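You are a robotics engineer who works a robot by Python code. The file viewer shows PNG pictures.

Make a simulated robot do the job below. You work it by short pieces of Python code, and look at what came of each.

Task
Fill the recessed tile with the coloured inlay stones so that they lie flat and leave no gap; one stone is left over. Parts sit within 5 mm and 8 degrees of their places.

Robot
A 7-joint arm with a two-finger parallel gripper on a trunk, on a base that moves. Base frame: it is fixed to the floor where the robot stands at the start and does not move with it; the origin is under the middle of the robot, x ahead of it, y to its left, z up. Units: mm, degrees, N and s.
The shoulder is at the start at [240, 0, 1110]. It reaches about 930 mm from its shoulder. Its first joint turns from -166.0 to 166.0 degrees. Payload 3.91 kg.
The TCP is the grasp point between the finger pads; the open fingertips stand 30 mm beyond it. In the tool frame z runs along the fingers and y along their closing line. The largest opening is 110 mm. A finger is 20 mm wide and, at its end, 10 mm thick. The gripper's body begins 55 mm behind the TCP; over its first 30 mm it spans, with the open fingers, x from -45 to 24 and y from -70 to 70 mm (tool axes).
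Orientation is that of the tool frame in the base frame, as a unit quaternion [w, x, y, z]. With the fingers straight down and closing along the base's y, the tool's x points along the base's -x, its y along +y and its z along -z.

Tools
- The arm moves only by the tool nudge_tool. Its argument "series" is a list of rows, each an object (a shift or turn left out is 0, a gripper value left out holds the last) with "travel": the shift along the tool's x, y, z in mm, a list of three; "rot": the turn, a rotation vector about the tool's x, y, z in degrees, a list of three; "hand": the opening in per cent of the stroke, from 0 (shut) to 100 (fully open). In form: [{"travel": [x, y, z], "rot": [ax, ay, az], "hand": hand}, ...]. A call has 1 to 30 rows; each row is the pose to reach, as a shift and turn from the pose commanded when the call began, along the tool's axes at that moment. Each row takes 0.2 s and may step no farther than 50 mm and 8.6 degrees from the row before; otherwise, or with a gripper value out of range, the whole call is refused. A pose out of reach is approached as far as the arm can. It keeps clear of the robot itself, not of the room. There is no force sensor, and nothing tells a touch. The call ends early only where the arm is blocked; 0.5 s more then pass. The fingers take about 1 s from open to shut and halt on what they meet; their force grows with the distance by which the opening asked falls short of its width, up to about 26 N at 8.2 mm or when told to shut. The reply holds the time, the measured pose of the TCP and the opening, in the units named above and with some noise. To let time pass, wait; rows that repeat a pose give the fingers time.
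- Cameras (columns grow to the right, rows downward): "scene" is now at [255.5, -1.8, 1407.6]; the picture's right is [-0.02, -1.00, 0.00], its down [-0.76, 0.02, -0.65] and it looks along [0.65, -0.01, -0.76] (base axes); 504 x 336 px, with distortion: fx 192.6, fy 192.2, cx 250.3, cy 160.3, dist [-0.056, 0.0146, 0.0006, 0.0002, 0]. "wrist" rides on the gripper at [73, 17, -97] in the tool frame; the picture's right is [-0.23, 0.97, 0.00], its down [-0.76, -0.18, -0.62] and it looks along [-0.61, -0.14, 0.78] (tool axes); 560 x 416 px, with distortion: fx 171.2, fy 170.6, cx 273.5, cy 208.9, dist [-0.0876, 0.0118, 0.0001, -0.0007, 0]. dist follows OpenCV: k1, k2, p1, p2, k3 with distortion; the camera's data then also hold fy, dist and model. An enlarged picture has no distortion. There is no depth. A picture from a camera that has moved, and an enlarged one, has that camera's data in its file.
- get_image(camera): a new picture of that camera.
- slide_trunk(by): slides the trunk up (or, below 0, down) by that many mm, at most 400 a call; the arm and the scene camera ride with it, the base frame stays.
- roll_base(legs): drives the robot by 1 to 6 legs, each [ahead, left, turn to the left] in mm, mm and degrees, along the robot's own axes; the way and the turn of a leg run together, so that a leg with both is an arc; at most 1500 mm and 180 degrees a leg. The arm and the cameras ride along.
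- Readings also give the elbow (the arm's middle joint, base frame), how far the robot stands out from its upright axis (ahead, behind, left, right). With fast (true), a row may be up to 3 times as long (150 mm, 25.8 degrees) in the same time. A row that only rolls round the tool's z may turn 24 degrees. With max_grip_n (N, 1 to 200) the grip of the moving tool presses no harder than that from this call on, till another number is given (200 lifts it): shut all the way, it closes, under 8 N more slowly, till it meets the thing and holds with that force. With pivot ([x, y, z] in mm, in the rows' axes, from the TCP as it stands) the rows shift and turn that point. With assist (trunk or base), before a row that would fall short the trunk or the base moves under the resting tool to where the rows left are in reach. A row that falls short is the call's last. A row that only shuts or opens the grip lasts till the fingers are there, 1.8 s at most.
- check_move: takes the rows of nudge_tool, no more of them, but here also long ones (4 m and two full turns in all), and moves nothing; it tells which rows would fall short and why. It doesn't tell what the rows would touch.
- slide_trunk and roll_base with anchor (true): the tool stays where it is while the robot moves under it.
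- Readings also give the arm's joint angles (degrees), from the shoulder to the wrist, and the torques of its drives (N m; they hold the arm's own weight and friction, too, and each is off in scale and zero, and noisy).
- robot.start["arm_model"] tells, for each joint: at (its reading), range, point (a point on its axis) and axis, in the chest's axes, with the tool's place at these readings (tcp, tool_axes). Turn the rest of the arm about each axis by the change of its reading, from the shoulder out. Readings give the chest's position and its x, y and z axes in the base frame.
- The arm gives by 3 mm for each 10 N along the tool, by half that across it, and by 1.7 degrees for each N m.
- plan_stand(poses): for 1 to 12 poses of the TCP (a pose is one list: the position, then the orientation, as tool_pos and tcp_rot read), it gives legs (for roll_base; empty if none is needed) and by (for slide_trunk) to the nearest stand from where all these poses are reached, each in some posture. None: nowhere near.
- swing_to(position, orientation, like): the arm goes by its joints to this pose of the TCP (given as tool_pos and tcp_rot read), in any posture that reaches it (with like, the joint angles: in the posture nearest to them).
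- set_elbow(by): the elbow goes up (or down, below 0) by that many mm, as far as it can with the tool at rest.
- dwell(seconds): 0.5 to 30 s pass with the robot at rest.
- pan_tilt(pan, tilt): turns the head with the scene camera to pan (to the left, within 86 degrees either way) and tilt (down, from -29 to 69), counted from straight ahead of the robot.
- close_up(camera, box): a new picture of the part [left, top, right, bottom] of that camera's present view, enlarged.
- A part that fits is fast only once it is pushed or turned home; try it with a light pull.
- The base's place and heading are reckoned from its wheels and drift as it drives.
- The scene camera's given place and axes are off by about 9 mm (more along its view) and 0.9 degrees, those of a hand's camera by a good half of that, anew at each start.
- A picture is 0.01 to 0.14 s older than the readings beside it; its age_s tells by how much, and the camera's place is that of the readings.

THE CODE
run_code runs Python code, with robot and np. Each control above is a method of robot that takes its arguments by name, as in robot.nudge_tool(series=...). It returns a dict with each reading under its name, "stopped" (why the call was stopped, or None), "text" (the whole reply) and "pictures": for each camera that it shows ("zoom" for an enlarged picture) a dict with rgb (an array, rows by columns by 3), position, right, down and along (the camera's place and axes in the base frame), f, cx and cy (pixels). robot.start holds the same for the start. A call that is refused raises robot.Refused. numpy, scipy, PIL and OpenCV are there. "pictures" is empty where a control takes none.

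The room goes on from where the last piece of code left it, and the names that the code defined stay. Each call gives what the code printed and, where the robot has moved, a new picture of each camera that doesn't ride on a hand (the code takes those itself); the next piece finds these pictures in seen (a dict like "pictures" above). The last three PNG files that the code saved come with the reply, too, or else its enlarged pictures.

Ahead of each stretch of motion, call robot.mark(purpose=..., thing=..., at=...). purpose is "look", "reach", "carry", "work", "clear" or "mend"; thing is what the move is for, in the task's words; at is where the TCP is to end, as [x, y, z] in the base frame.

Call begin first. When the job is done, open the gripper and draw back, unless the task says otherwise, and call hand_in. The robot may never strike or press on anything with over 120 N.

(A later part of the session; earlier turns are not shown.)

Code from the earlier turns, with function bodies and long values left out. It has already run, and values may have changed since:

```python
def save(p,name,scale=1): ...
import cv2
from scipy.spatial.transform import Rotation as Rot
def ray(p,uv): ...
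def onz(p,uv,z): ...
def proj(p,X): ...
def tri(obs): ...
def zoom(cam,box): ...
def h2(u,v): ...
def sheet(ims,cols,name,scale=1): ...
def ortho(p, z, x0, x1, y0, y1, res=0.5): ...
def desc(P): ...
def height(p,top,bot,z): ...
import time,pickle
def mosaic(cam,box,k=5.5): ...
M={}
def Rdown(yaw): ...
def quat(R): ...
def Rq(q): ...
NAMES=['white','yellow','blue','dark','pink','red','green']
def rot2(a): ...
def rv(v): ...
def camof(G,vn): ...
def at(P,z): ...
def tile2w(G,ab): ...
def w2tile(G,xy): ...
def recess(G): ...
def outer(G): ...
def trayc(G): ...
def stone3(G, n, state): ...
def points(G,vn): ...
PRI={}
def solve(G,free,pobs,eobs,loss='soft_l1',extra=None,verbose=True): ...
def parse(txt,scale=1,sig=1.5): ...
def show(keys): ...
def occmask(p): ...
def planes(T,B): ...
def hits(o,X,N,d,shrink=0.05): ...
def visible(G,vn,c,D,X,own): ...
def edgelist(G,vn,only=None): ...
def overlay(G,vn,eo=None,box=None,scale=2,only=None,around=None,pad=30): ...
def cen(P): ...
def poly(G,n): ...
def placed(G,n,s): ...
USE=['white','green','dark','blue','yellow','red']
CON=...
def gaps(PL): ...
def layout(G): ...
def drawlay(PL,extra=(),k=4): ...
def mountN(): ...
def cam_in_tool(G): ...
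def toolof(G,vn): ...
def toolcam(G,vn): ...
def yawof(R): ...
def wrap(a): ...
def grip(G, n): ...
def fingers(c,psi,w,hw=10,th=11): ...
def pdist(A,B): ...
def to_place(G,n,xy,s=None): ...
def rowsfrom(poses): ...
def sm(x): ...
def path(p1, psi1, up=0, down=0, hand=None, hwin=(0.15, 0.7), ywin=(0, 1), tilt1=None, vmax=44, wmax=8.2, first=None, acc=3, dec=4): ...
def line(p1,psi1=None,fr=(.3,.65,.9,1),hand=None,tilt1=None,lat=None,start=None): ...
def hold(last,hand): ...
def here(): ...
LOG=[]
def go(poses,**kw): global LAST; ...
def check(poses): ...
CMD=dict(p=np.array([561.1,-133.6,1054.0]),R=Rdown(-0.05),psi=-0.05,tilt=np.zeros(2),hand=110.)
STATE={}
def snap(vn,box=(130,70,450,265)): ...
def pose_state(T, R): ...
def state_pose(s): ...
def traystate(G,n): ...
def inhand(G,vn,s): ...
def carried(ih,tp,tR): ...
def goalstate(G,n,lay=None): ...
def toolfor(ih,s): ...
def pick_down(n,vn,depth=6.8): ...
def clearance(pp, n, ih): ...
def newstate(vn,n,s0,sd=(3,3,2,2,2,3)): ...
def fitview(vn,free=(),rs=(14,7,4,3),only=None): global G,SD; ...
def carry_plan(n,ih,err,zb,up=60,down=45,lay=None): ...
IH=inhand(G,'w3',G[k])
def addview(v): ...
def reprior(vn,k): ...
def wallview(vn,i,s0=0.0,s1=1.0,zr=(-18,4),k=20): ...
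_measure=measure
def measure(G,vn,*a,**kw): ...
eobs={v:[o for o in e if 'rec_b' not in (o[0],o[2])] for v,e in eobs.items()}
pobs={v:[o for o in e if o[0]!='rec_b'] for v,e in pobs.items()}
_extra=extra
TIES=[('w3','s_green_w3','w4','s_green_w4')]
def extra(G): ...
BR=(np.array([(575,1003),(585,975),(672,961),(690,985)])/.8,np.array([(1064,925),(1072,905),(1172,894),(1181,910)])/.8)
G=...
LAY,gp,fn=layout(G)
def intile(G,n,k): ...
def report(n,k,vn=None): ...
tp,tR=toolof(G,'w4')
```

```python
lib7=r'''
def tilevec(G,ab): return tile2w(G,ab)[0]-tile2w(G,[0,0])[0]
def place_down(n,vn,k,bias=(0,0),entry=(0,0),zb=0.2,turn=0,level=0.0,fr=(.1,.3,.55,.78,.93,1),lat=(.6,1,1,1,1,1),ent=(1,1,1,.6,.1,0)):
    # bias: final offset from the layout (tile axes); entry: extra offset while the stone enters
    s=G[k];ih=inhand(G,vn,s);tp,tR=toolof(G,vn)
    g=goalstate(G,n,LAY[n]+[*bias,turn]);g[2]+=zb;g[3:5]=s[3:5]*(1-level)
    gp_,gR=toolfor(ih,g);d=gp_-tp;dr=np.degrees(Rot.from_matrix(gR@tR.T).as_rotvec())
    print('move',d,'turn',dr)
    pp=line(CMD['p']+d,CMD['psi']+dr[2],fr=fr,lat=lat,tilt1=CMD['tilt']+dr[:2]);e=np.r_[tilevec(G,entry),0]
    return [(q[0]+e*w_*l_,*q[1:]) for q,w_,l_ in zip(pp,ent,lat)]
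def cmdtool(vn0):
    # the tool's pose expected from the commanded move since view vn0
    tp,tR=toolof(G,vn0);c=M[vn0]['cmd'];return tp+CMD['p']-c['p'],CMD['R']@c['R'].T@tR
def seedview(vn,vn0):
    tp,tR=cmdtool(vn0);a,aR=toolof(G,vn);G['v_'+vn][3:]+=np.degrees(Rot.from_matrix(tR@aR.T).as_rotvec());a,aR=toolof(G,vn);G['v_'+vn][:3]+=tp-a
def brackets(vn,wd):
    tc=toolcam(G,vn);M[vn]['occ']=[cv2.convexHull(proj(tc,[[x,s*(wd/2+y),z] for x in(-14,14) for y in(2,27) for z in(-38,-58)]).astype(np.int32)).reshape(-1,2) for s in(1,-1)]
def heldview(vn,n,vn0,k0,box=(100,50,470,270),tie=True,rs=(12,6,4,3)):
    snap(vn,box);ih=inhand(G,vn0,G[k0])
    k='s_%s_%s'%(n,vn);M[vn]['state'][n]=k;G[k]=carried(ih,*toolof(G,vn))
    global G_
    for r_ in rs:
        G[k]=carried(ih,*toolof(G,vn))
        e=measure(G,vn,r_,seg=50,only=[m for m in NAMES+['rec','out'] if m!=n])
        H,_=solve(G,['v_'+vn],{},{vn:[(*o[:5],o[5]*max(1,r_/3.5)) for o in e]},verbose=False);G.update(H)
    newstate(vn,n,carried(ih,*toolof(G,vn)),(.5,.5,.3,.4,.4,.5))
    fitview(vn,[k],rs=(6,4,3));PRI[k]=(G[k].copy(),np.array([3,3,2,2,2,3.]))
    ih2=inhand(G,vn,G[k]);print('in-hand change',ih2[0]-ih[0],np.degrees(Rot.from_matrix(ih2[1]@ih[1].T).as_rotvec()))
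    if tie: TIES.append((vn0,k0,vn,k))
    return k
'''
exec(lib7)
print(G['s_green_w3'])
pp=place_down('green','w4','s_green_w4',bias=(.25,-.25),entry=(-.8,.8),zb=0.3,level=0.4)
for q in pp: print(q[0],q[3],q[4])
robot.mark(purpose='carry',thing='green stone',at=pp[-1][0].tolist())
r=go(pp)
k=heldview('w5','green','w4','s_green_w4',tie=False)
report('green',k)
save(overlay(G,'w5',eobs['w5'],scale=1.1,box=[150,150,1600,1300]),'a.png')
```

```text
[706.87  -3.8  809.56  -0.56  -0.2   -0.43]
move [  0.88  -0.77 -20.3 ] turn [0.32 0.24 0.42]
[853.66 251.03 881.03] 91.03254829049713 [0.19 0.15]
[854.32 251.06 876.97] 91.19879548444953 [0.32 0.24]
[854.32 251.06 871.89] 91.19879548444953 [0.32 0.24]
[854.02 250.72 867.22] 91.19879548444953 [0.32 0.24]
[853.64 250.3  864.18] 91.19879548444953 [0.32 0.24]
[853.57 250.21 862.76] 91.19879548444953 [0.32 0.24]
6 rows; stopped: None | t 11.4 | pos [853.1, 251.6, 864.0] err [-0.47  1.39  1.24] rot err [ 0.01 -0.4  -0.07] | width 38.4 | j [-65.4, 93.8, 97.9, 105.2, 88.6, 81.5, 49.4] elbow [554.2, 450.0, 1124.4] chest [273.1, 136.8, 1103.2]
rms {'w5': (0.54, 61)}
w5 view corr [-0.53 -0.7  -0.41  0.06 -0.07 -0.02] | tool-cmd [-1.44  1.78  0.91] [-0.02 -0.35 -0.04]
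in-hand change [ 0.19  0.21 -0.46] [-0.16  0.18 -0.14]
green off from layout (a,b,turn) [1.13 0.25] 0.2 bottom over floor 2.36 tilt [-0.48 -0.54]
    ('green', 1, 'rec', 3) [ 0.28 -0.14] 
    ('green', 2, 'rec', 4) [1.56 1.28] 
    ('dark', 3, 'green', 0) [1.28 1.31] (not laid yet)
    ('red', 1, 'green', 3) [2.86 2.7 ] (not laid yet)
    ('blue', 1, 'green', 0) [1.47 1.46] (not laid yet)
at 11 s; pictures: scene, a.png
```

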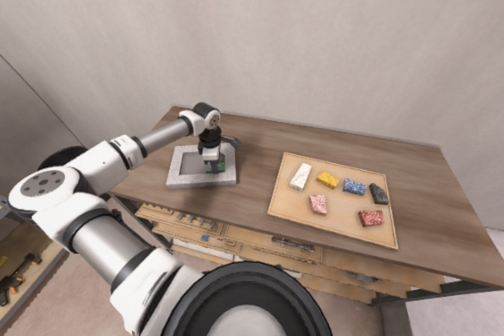

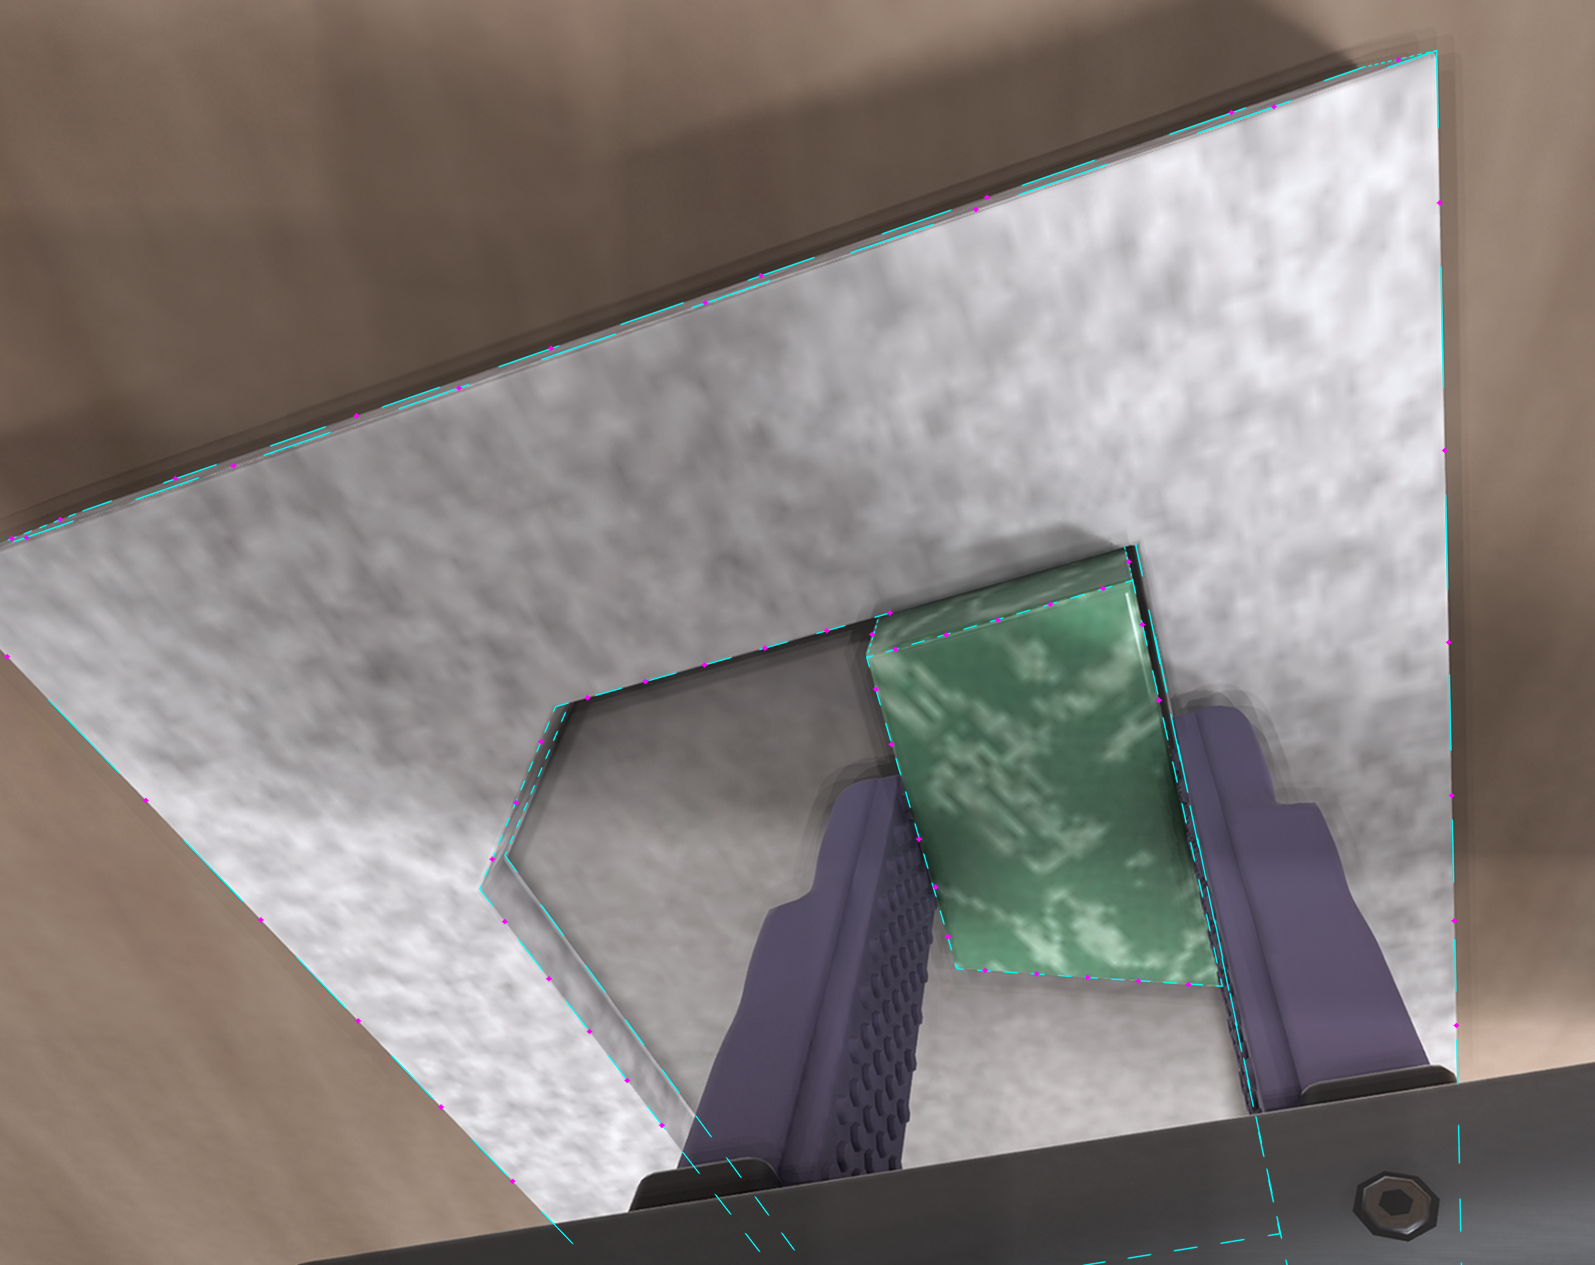

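```python
print([ (l[1]['joint torques']) for l in LOG[-3:]])
pp=place_down('green','w5',k,bias=(.6,-.3),zb=0.0,fr=(.6,1),lat=(.7,1),ent=(0,0))
robot.mark(purpose='carry',thing='green stone',at=pp[-1][0].tolist())
r=go(pp)
k=heldview('w6','green','w5',k,tie=False);report('green',k);print(r['joint torques'])
robot.mark(purpose='clear',thing='green stone',at=CMD['p'].tolist())
r=go(hold(here(),48))
snap('w7',(100,50,470,270))
G['v_w7']=G['v_w6'].copy()
k7=newstate('w7','green',G[k],(1,1,1,1,1,1))
fitview('w7',[k7],rs=(10,5,3));report('green',k7)
save(overlay(G,'w7',eobs['w7'],scale=1.6,box=[500,500,1500,1250]),'a.png')
```

```text
[[1.08, 16.11, -6.96, 0.94, -0.2, -0.12, -0.16], [0.87, 19.98, -7.9, 0.35, -0.19, -0.1, -0.07], [0.71, 19.46, -6.99, 0.73, -0.17, -0.18, -0.06]]
move [-0.58  0.49 -2.36] turn [ 0.  -0.  -0.2]
2 rows; stopped: None | t 12.0 | pos [853.0, 251.5, 863.9] err [0.01 0.79 3.5 ] rot err [ 0.   -0.4   0.14] | width 38.6 | j [-65.4, 93.8, 98.0, 105.2, 88.6, 81.5, 49.4] elbow [554.2, 450.0, 1124.4] chest [272.8, 136.7, 1103.4]
rms {'w6': (0.44, 61)}
w6 view corr [-0.58 -0.66 -0.42  0.06 -0.07 -0.02] | tool-cmd [-1.01  1.24  3.27] [-0.01 -0.34  0.14]
in-hand change [ 0.14  0.07 -0.2 ] [-0.15  0.14 -0.03]
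green off from layout (a,b,turn) [1.29 0.03] 0.21 bottom over floor 2.55 tilt [-0.61 -0.38]
    ('green', 1, 'rec', 3) [ 0.13 -0.3 ] 
    ('green', 2, 'rec', 4) [1.34 1.06] 
    ('dark', 3, 'green', 0) [1.47 1.51] (not laid yet)
    ('red', 1, 'green', 3) [3.08 2.92] (not laid yet)
    ('blue', 1, 'green', 0) [1.67 1.66] (not laid yet)
[1.27, 15.83, -4.58, 0.55, -0.55, 0.19, -0.12]
1 rows; stopped: None | t 12.8 | pos [852.3, 252.6, 861.2] err [-0.69  1.89  0.8 ] rot err [-0.    0.08  0.14] | width 48.5 | j [-65.3, 93.6, 98.4, 105.0, 88.6, 81.5, 49.6] elbow [552.8, 450.2, 1126.5] chest [273.1, 136.7, 1103.1]
rms {'w7': (0.43, 65)}
w7 view corr [-0.07  0.52  0.77  0.03 -0.04  0.02] | tool-cmd [-1.92  2.32 -0.8 ] [0.05 0.14 0.16]
green off from layout (a,b,turn) [1.26 0.02] 0.11 bottom over floor 2.5 tilt [-0.6  -0.33]
    ('green', 1, 'rec', 3) [ 0.13 -0.24] 
    ('green', 2, 'rec', 4) [1.29 1.12] 
    ('dark', 3, 'green', 0) [1.53 1.49] (not laid yet)
    ('red', 1, 'green', 3) [3.08 2.84] (not laid yet)
    ('blue', 1, 'green', 0) [1.65 1.62] (not laid yet)
at 13 s; pictures: scene, a.png
```

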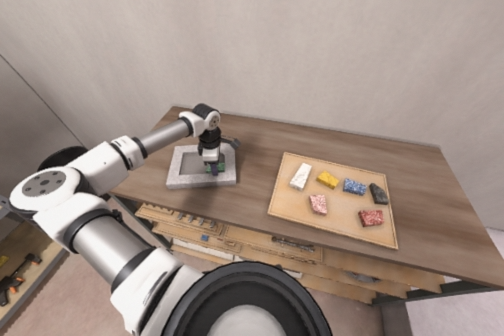

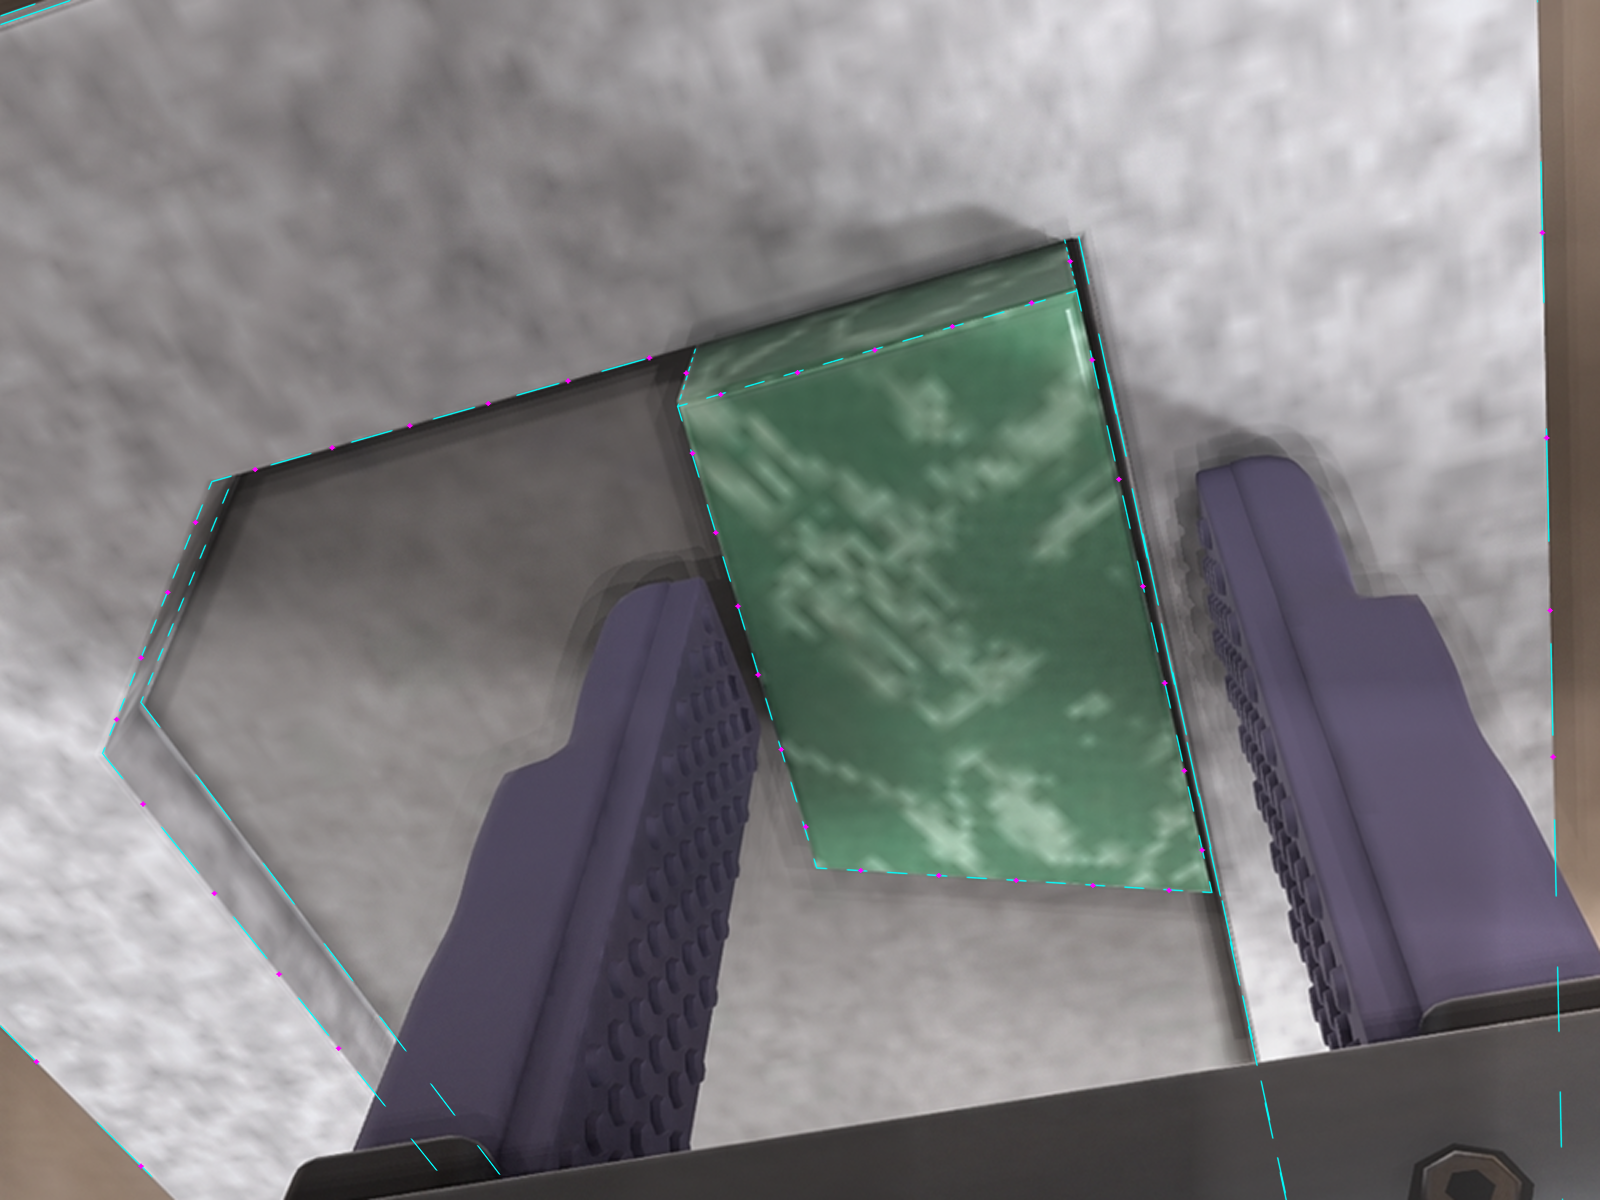

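```python
FLAT={'s_green_w3':1,'s_green_w5':3,'s_green_w6':3,'s_green_w7':3}
TIES=[('w3','s_green_w3','w4','s_green_w4'),('w4','s_green_w4','w5','s_green_w5')]
def extra(G):
    out=list(_extra(G))+[(G['z'][2]-G['z'][3]-9)/1.]
    for v1,k1,v2,k2 in TIES:
        a=inhand(G,v1,G[k1]);b=inhand(G,v2,G[k2]);out+=list((a[0]-b[0])/.15)+list(np.degrees(Rot.from_matrix(a[1].T@b[1]).as_rotvec())/.2)
    for k,i in FLAT.items(): out+=[(G[k][2]-G['z'][i])/.05,G[k][3]/.05,G[k][4]/.05]
    return np.array(out)
for k in FLAT: PRI[k]=(G[k].copy(),np.array([3,3,5,3,3,3.]))
M['s4']=mosaic('scene',[155,130,405,255]);addview('s4');M['s4']['state']={'green':'s_green_w7'}
t0=time.time()
G,SD=solve(G,[k for k in G],pobs,eobs,extra=extra);print(time.time()-t0)
show(['m_wrist','fing','tile','rec','rim','z']+['v_w%d'%i for i in range(8)])
LAY,gp,fn=layout(G);print(gp,np.abs(fn).max(),fn.std())
report('green','s_green_w7');print(*desc(poly(G,'green')))
for v in ['w2','w3','w4','w5','w6','w7']:
    tp,tR=toolof(G,v);print(v,tp,tp-M[v]['cmd']['p'],tp-M[v]['read']['tool_pos'])
save(overlay(G,'s4',scale=4,box=[180,120,520,340]),'b.png')
save(overlay(G,'w7',eobs['w7'],scale=3,box=[880,600,1320,1100]),'a.png')
```

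```text
rms {'s0': (0.56, 214), 's1': (0.52, 173), 's2': (0.43, 101), 's3': (0.46, 134), 'w0': (0.56, 124), 'w1': (0.63, 225), 'w2': (0.84, 116), 'w3': (0.9, 50), 'w4': (0.88, 64), 'w5': (0.5, 61), 'w6': (0.42, 61), 'w7': (0.41, 65)}
5.780802965164185
m_wrist [-2.41  1.85 -4.86  0.01  0.28  0.1   0.03] +- [0.22 0.21 0.79 0.04 0.07 0.08 0.04]
fing [9.55 0.84] +- [0.15 0.25]
tile [823.1  390.54   3.57] +- [0.46 0.64 0.09]
rec [171.65 116.2   25.41  30.22] +- [0.27 0.19 0.08 0.1 ]
rim [39.26 39.27 39.34 39.42] +- [0.1  0.06 0.08 0.09]
z [829.69 809.5  828.83 820.68 800.09 811.63] +- [0.8  0.81 0.76 0.77 0.78 0.96]
v_w0 [-0.15 -0.14  0.87  0.06  0.03  0.04] +- [0.6  0.6  0.43 0.05 0.05 0.07]
v_w1 [ 0.16  1.16  0.33 -0.05  0.04  0.02] +- [0.49 0.48 0.37 0.05 0.05 0.04]
v_w2 [-0.15  0.51 -0.56  0.02  0.02 -0.04] +- [0.34 0.36 0.32 0.06 0.06 0.05]
v_w3 [ 0.23 -1.03 -0.25  0.03  0.01  0.03] +- [0.35 0.37 0.35 0.07 0.07 0.06]
v_w4 [ 0.36 -0.1  -0.72 -0.06 -0.01  0.05] +- [0.35 0.34 0.29 0.05 0.06 0.04]
v_w5 [-0.22 -0.53 -0.22  0.04  0.01 -0.02] +- [0.35 0.33 0.29 0.05 0.06 0.04]
v_w6 [-0.35 -0.49 -0.29  0.03 -0.02 -0.02] +- [0.35 0.33 0.29 0.05 0.06 0.04]
v_w7 [ 0.12  0.7   0.88  0.   -0.01  0.02] +- [0.34 0.33 0.29 0.05 0.06 0.04]
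[1.17 1.67] 0.2862599570774096 0.12554287043022452
green off from layout (a,b,turn) [ 0.73 -0.01] 0.25 bottom over floor 0.0 tilt [-0.01 -0.  ]
    ('green', 1, 'rec', 3) [0.78 0.21] 
    ('green', 2, 'rec', 4) [1.2  1.06] 
    ('dark', 3, 'green', 0) [1.45 1.55] (not laid yet)
    ('red', 1, 'green', 3) [2.46 2.47] (not laid yet)
    ('blue', 1, 'green', 0) [1.73 1.74] (not laid yet)
L [52.9, 35.0, 68.5, 43.2] ang [105.0, 96.7, 89.2, 69.1] A 2303 c [706.8, -3.3]
w2 [708.77  -2.15 889.5 ] [-1.17  1.65 -0.5 ] [ 0.37  1.05 -0.  ]
w3 [707.57  -2.97 852.84] [-1.19  1.19 -0.41] [-0.23  1.23  0.54]
w4 [850.88 253.66 882.44] [-1.8   2.68 -0.62] [-0.62  1.06 -0.46]
w5 [852.3  252.11 863.79] [-1.27  1.9   1.03] [-0.8   0.51 -0.21]
w6 [852.13 252.07 863.75] [-0.86  1.37  3.35] [-0.87  0.57 -0.15]
w7 [851.2  253.16 859.66] [-1.79  2.45 -0.74] [-1.1   0.56 -1.54]
at 13 s; pictures: b.png, a.png
```

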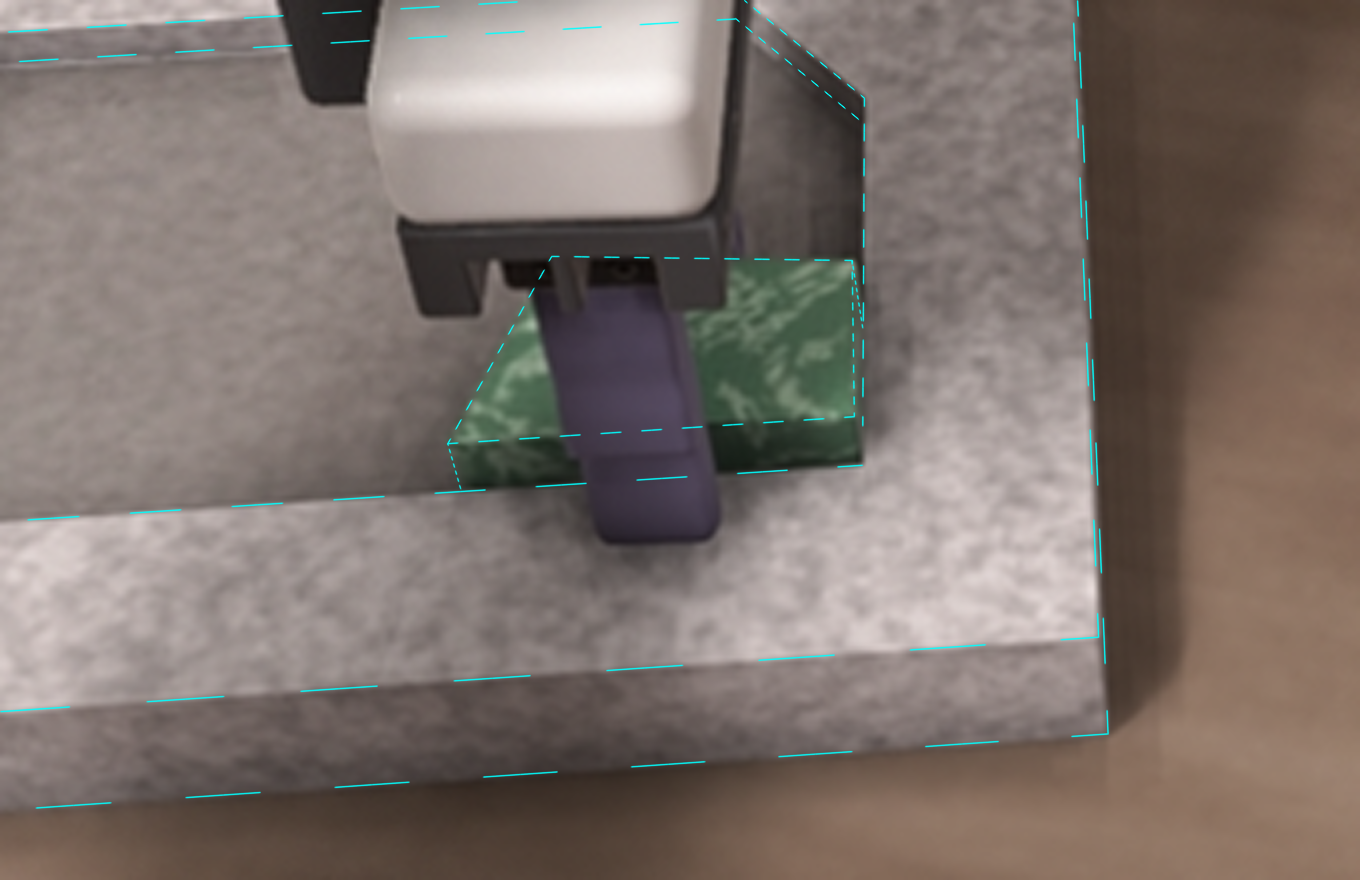

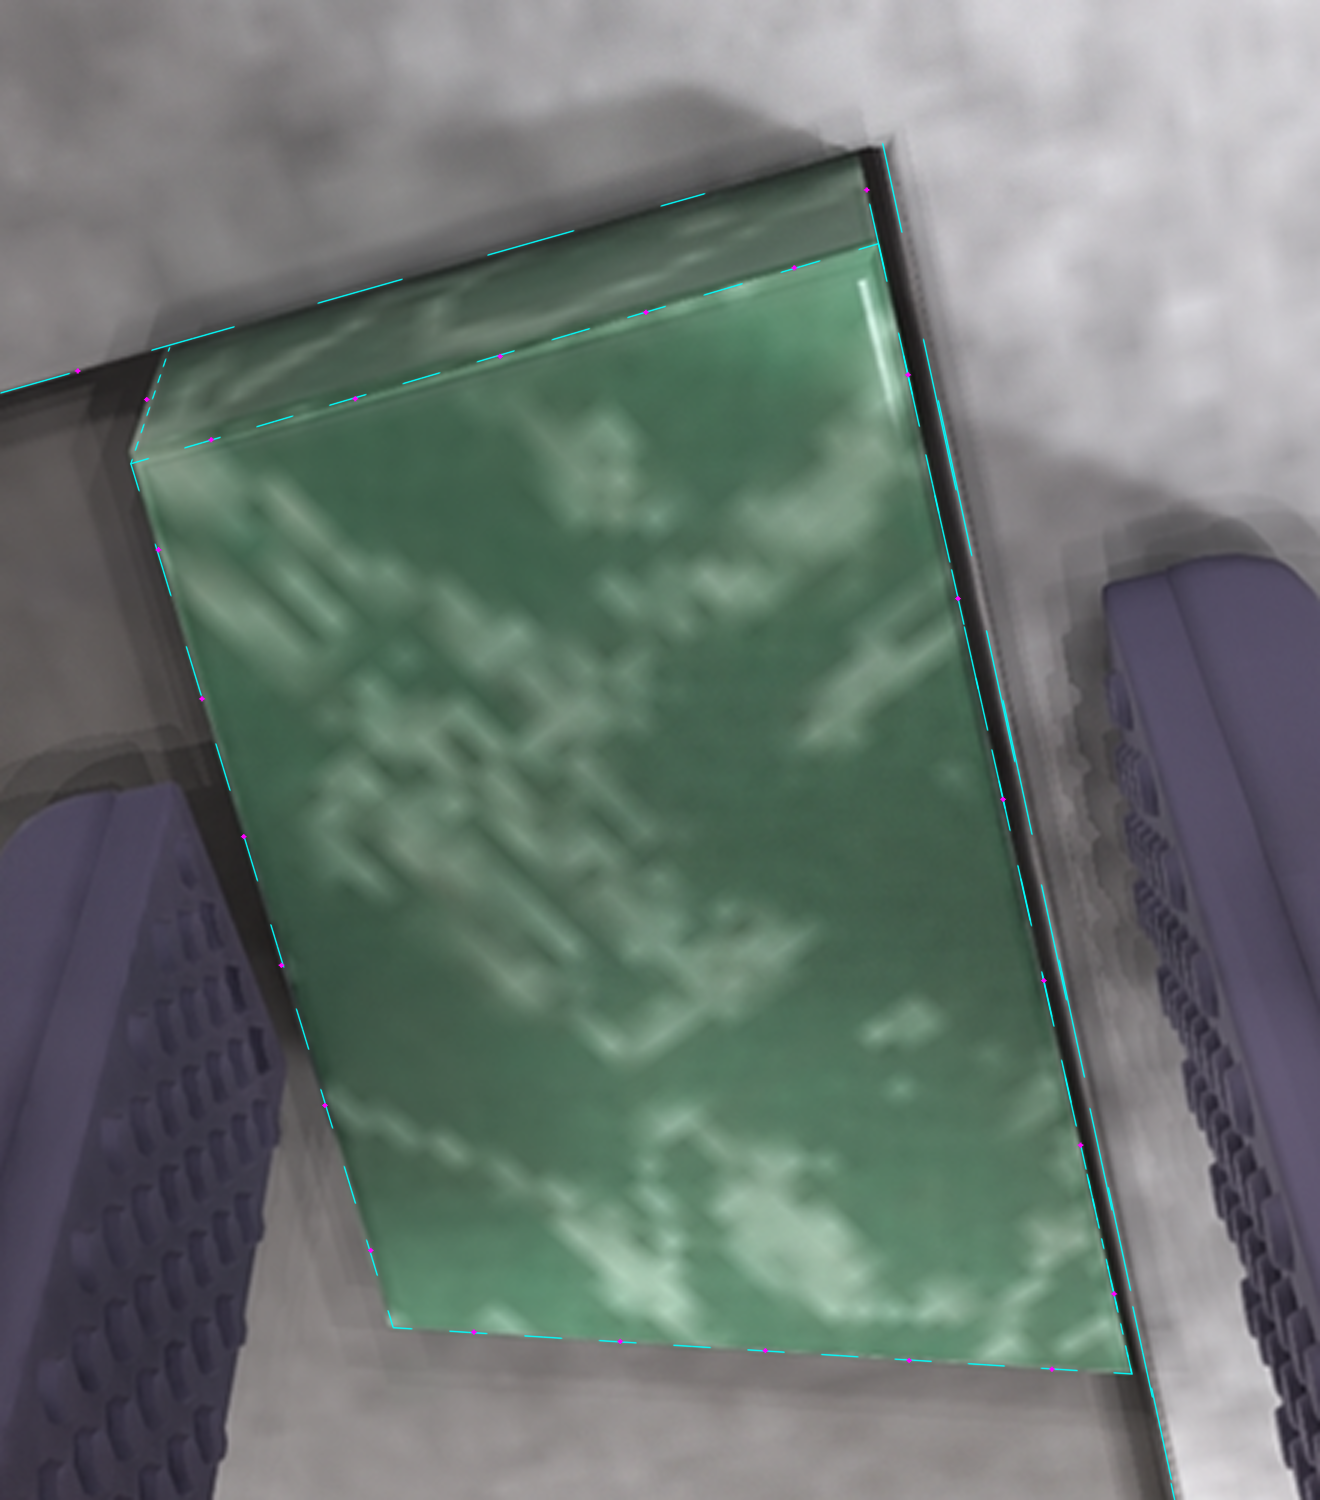

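```python
lib8=r'''
def fclear(pp,skip=()):
    # least air gap between the fingers and the stones along a path
    worst=(99,'',0);Q=[here()]+pp;h0=CMD['hand']
    for k in range(len(Q)-1):
        h1=h0 if Q[k+1][2] is None else Q[k+1][2]
        for f in (.25,.5,.75,1):
            p=Q[k][0]*(1-f)+Q[k+1][0]*f+ERR(Q[k][0]);a=Q[k][3]*(1-f)+Q[k+1][3]*f
            for F in fingers(p[:2],a,h0*(1-f)+h1*f):
                for m in NAMES:
                    if m in skip: continue
                    O=stone3(G,m,STATE.get(m))[0];d=max(pdist(F,O[:,:2]),p[2]-30-O[:,2].max())
                    if d<worst[0]: worst=(round(float(d),1),m,k)
        h0=h1
    return worst
FREE=['w2','w3','w4','w7']
def ERR(p):
    P=np.array([M[v]['cmd']['p'] for v in FREE]);E=np.array([toolof(G,v)[0]-M[v]['cmd']['p'] for v in FREE])
    w=1/(np.linalg.norm(P[:,:2]-np.array(p)[:2],axis=1)+20)**3
    return (E*w[:,None]).sum(0)/w.sum()
def reach_plan(n,depth,margin=16,up=65,down=75,err=None,dz=0,hwin=(0.25,0.65)):
    c,psi,wd,pl=grip(G,n);tgt=np.r_[c,G['z'][0]-depth+30+dz]
    return path(tgt-(ERR(tgt) if err is None else err),psi,up=up,down=down,hand=wd+margin,hwin=hwin,tilt1=(0,0),dec=5)
def seat(n,k):
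    STATE[n]=k;FLAT[k]=3;PRI[k]=(G[k].copy(),np.array([3,3,5,3,3,3.]))
def fullBA():
    global G,SD,LAY
    G,SD=solve(G,[k for k in G],pobs,eobs,extra=extra,verbose=False);LAY,gp,fn=layout(G);print('BA z',G['z'],'gaps',gp,round(np.abs(fn).max(),2),round(fn.std(),2))
'''
exec(lib8)
seat('green','s_green_w7')
pp=reach_plan('dark',8.5,err=np.array([-.5,.6,-.5]))
for q in pp: print(q[0],round(q[3],1),round(q[2],1))
print(fclear(pp),check(pp))
```

```text
[852.92 250.35 868.04] 91.0 48.0
[850.76 240.33 883.33] 92.5 48.0
[842.53 202.11 897.11] 98.1 48.0
[833.86 161.88 903.65] 104.0 48.0
[825.12 121.31 907.69] 109.9 48.2
[816.36  80.64 910.32] 115.9 49.1
[807.59  39.91 911.95] 121.8 50.0
[798.81  -0.84 912.78] 127.8 50.9
[790.03 -41.6  912.9 ] 133.7 51.7
[781.25 -82.35 912.31] 139.7 52.6
[ 772.48 -123.08  910.98] 145.7 53.5
[ 763.71 -163.78  908.77] 151.6 54.4
[ 754.96 -204.41  905.42] 157.6 54.7
[ 746.25 -244.86  900.36] 163.5 54.7
[ 737.65 -284.78  892.09] 169.3 54.7
[ 731.22 -314.63  879.2 ] 173.7 54.7
[ 728.97 -325.06  865.45] 175.2 54.7
[ 728.68 -326.39  856.27] 175.4 54.7
[ 728.67 -326.44  851.69] 175.4 54.7
(3.0, 'green', 1) every row is in reach
at 13 s; pictures: scene
```

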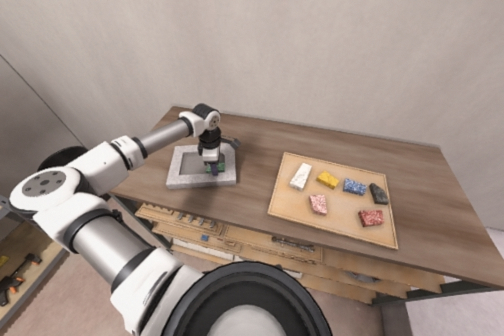

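```python
lib9=r'''
from math import comb
def path(p1,psi1,up=0,down=0,hand=None,hwin=(0.15,0.7),tilt1=None,vmax=46,wmax=8.3,acc=3,dec=4,v0=12,v1=14,via=None):
    p0=CMD['p'];p1=np.array(p1,float);psi0=CMD['psi'];t0=CMD['tilt'];t1=t0 if tilt1 is None else np.array(tilt1)
    u=np.linspace(0,1,801)[:,None];Z=np.array([0,0,1.]);l=np.linspace(0,1,30,endpoint=False)[:,None]
    B=[p0+Z*v0,p0+Z*(v0+(up-v0)*.7),p0+Z*up,p1+Z*down,p1+Z*(v1+(down-v1)*.7),p1+Z*v1]
    P=sum(comb(5,k)*u**k*(1-u)**(5-k)*B[k] for k in range(6))
    hf=sum(comb(5,k)*u**k*(1-u)**(5-k) for k in range(3,6))[:,0]
    P=np.vstack([p0+l*Z*v0,P,p1+l[::-1]*Z*v1]);hf=np.r_[np.zeros(30),hf,np.ones(30)]
    psi=psi0+(psi1-psi0)*hf
    dz=np.abs(np.diff(P[:,2]));dl=np.linalg.norm(np.diff(P,axis=0),axis=1)
    cost=np.maximum(np.maximum(dl/vmax,np.abs(np.diff(psi))/wmax),dz/(0.5*vmax))+1e-9
    S=np.r_[0,np.cumsum(cost)]
    for n in range(2,60):
        k=np.arange(n)+1;wv=np.minimum(1,np.minimum(k/(acc+.0),(n+1-k)/(dec+.0)))
        if wv.sum()>=S[-1]: break
    ss=np.cumsum(wv)/wv.sum()*S[-1];out=[]
    for j,s in enumerate(ss):
        q=np.array([np.interp(s,S,P[:,i]) for i in range(3)]);a=np.interp(s,S,psi);f=(j+1)/n
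        h=None if hand is None else CMD['hand']+(hand-CMD['hand'])*np.clip((f-hwin[0])/(hwin[1]-hwin[0]),0,1)
        t=t0+(t1-t0)*f
        out.append((q,rv([t[0],t[1],0])@Rdown(a),h,a,t))
    return out
'''
exec(lib9)
pp=reach_plan('dark',8.5,err=np.array([-.5,.6,-.5]),hwin=(0.25,0.35))
print(len(pp),fclear(pp),[q[0].round().tolist() for q in pp[:3]+pp[-5:]])
robot.mark(purpose='reach',thing='dark grey stone',at=pp[-1][0].tolist())
r=go(pp)
snap('w8',(100,60,470,270))
fitview('w8',[],rs=(16,8,4,3))
save(overlay(G,'w8',eobs['w8'],scale=.8),'a.png')
```

```text
19 (3.5, 'green', 1) [[853.0, 251.0, 868.0], [853.0, 250.0, 883.0], [846.0, 218.0, 901.0], [734.0, -304.0, 895.0], [729.0, -325.0, 879.0], [729.0, -326.0, 865.0], [729.0, -326.0, 856.0], [729.0, -326.0, 852.0]]
19 rows; stopped: None | t 17.0 | pos [727.4, -326.3, 850.5] err [-1.27  0.14 -1.19] rot err [-0.11  0.    0.12] | width 54.6 | j [11.7, 94.4, 102.2, 83.5, 84.2, 78.3, -89.7] elbow [718.7, 30.3, 1127.5] chest [273.3, 136.9, 1104.8]
rms {'w8': (1.54, 69)}
w8 view corr [ 1.24 -0.37  0.35  0.08 -0.04 -0.  ] | tool-cmd [-0.35  0.98 -1.27] [-0.1  -0.03  0.21]
at 17 s; pictures: scene, a.png
```

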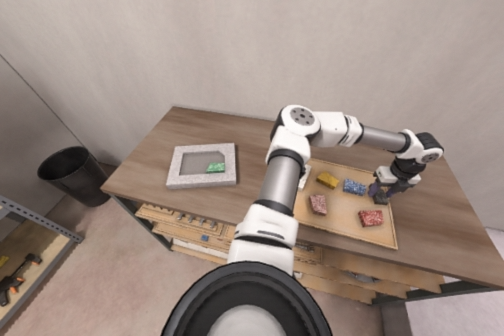

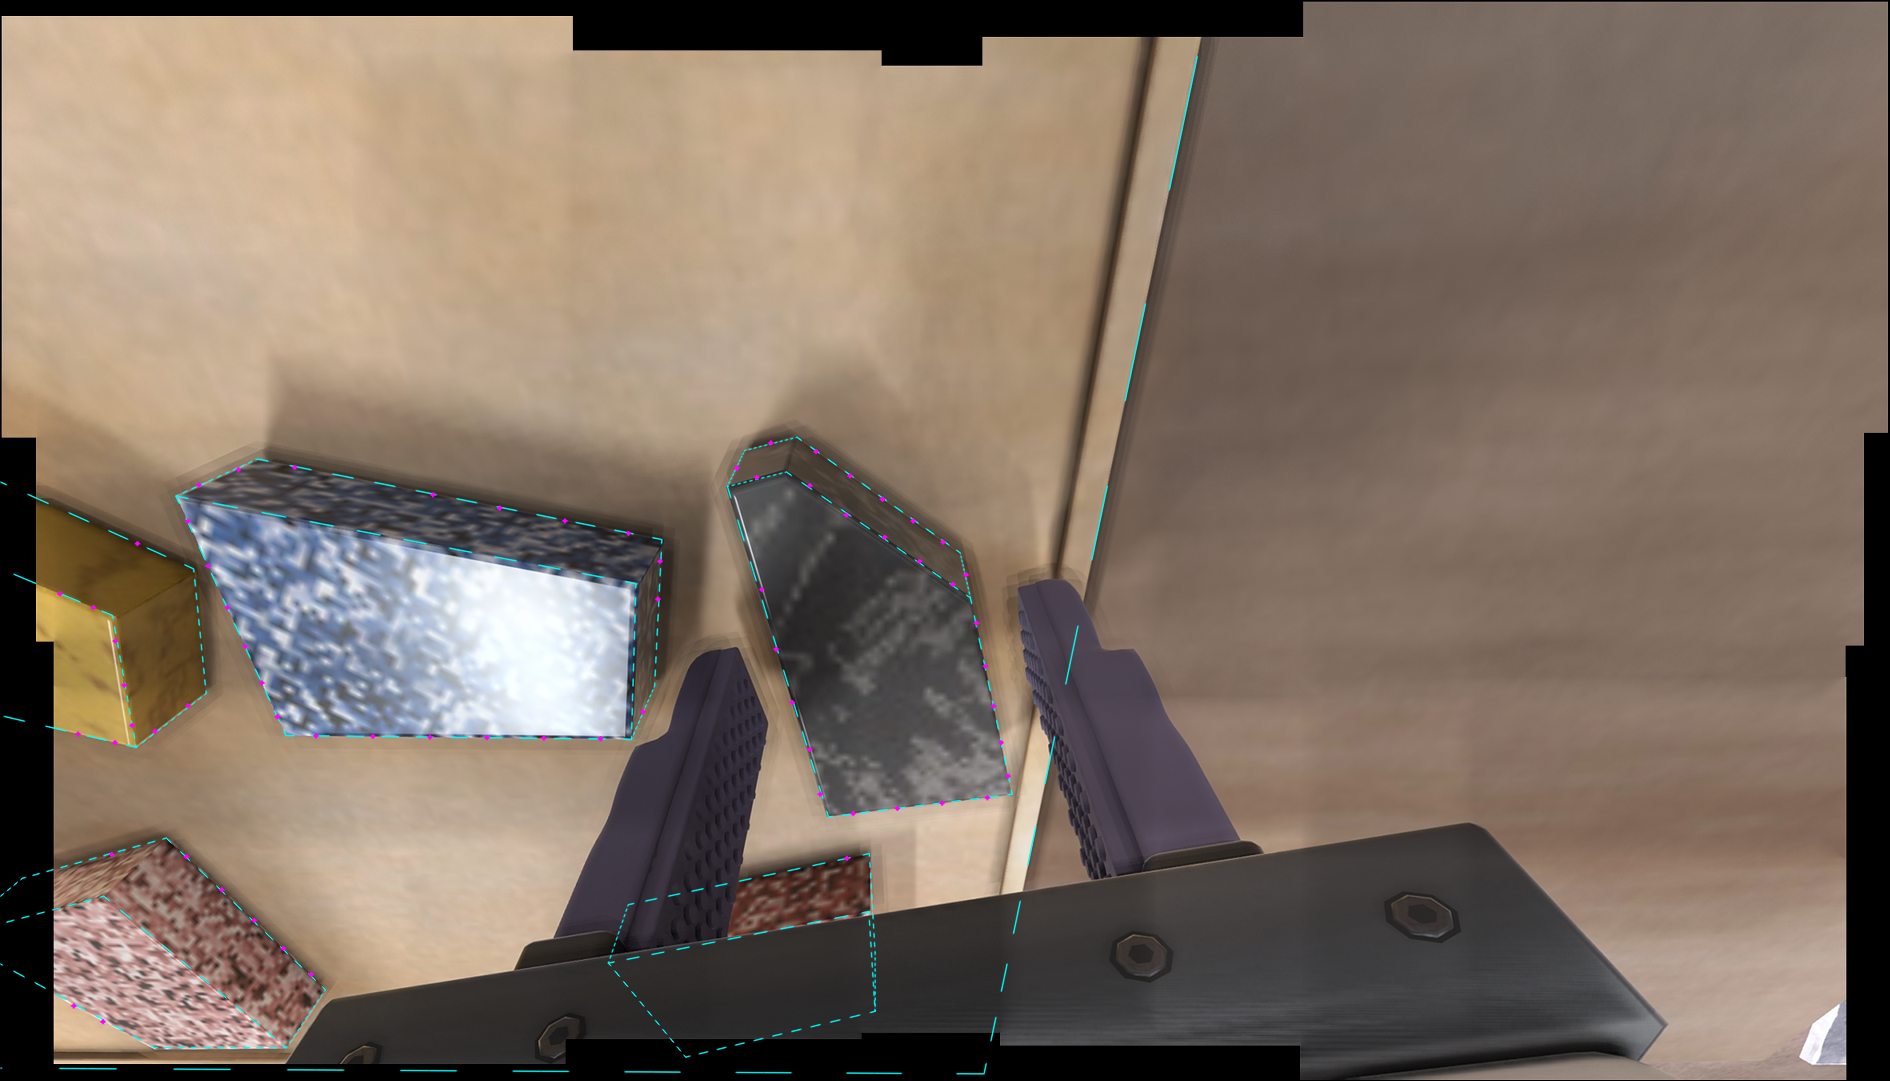

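```python
M['s5']=mosaic('scene',[155,135,245,195]);addview('s5');M['s5']['state']=dict(STATE)
fitview_s=lambda v:[G.update(solve(G,['v_'+v],{},{v:measure(G,v,r_,only=['rec','out']+list(STATE))},verbose=False)[0]) for r_ in(4,3)]
fitview_s('s5');eobs['s5']=measure(G,'s5',3,only=['rec','out']+list(STATE))
FREE.append('w8');fullBA();eobs['w8']=measure(G,'w8',4,seg=50);fullBA()
tp,tR=toolof(G,'w8');print('tool',tp,yawof(tR),'grip',grip(G,'dark'))
def close_on(n,vn0,vn):
    robot.mark(purpose='reach',thing=LABEL[n],at=CMD['p'].tolist())
    go(hold(here(),0))
    snap(vn,(100,60,470,270));seedview(vn,vn0)
    k=newstate(vn,n,traystate(G,n),(1,1,.1,.1,.1,2))
    fitview(vn,[k],rs=(10,5,3));FLAT[k]=1;PRI[k]=(G[k].copy(),np.array([3,3,5,3,3,3.]))
    ih=inhand(G,vn,G[k]);print('stone moved',G[k]-traystate(G,n),'grip depth',30-(ih[0][2]-(G['z'][0]-G['z'][1])))
    return k,ih
LABEL={n:n+' stone' for n in NAMES};LABEL['dark']='dark grey stone'
k,IH=close_on('dark','w8','w9')
save(overlay(G,'w9',eobs['w9'],scale=1.6,box=[600,450,1600,1200]),'a.png')
save(overlay(G,'s5',eobs['s5'],scale=2.5),'b.png')
def top_seated(): return G['z'][3]+G['z'][0]-G['z'][1]
pp=carry_plan('dark',IH,ERR([900,240,880]),top_seated()+7,up=75,down=45)
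print(len(pp),clearance(pp,'dark',IH),check(pp),pp[-1][0],pp[-1][3])
```

```text
BA z [830.11 809.89 829.21 820.99 800.47 812.05] gaps [1.2 1.7] 0.38 0.15
BA z [830.1  809.92 829.2  821.02 800.47 812.06] gaps [1.18 1.7 ] 0.49 0.15
tool [ 727.37 -325.27  850.5 ] 175.5768919562525 grip (array([ 727.41, -325.69]), np.float64(175.11441099640916), np.float64(38.89593731882775), np.float64(181.0504326256741))
1 rows; stopped: None | t 17.8 | pos [727.4, -326.3, 850.5] err [-1.27  0.14 -1.19] rot err [-0.11  0.    0.12] | width 38.0 | j [11.7, 94.4, 102.2, 83.5, 84.2, 78.3, -89.7] elbow [718.7, 30.3, 1127.5] chest [273.3, 136.9, 1104.8]
rms {'w9': (1.38, 75)}
w9 view corr [ 0.27 -0.17  0.6   0.   -0.01 -0.07] | tool-cmd [-1.32  1.22 -1.03] [-0.19 -0.01  0.13]
stone moved [-0.21 -0.03 -0.05  0.18  0.13 -0.78] grip depth 9.382827966989424
18 (np.float64(7.6), 'green', 17) every row is in reach [906.08 241.51 889.72] 182.26630005131284
at 18 s; pictures: scene, a.png, b.png
```

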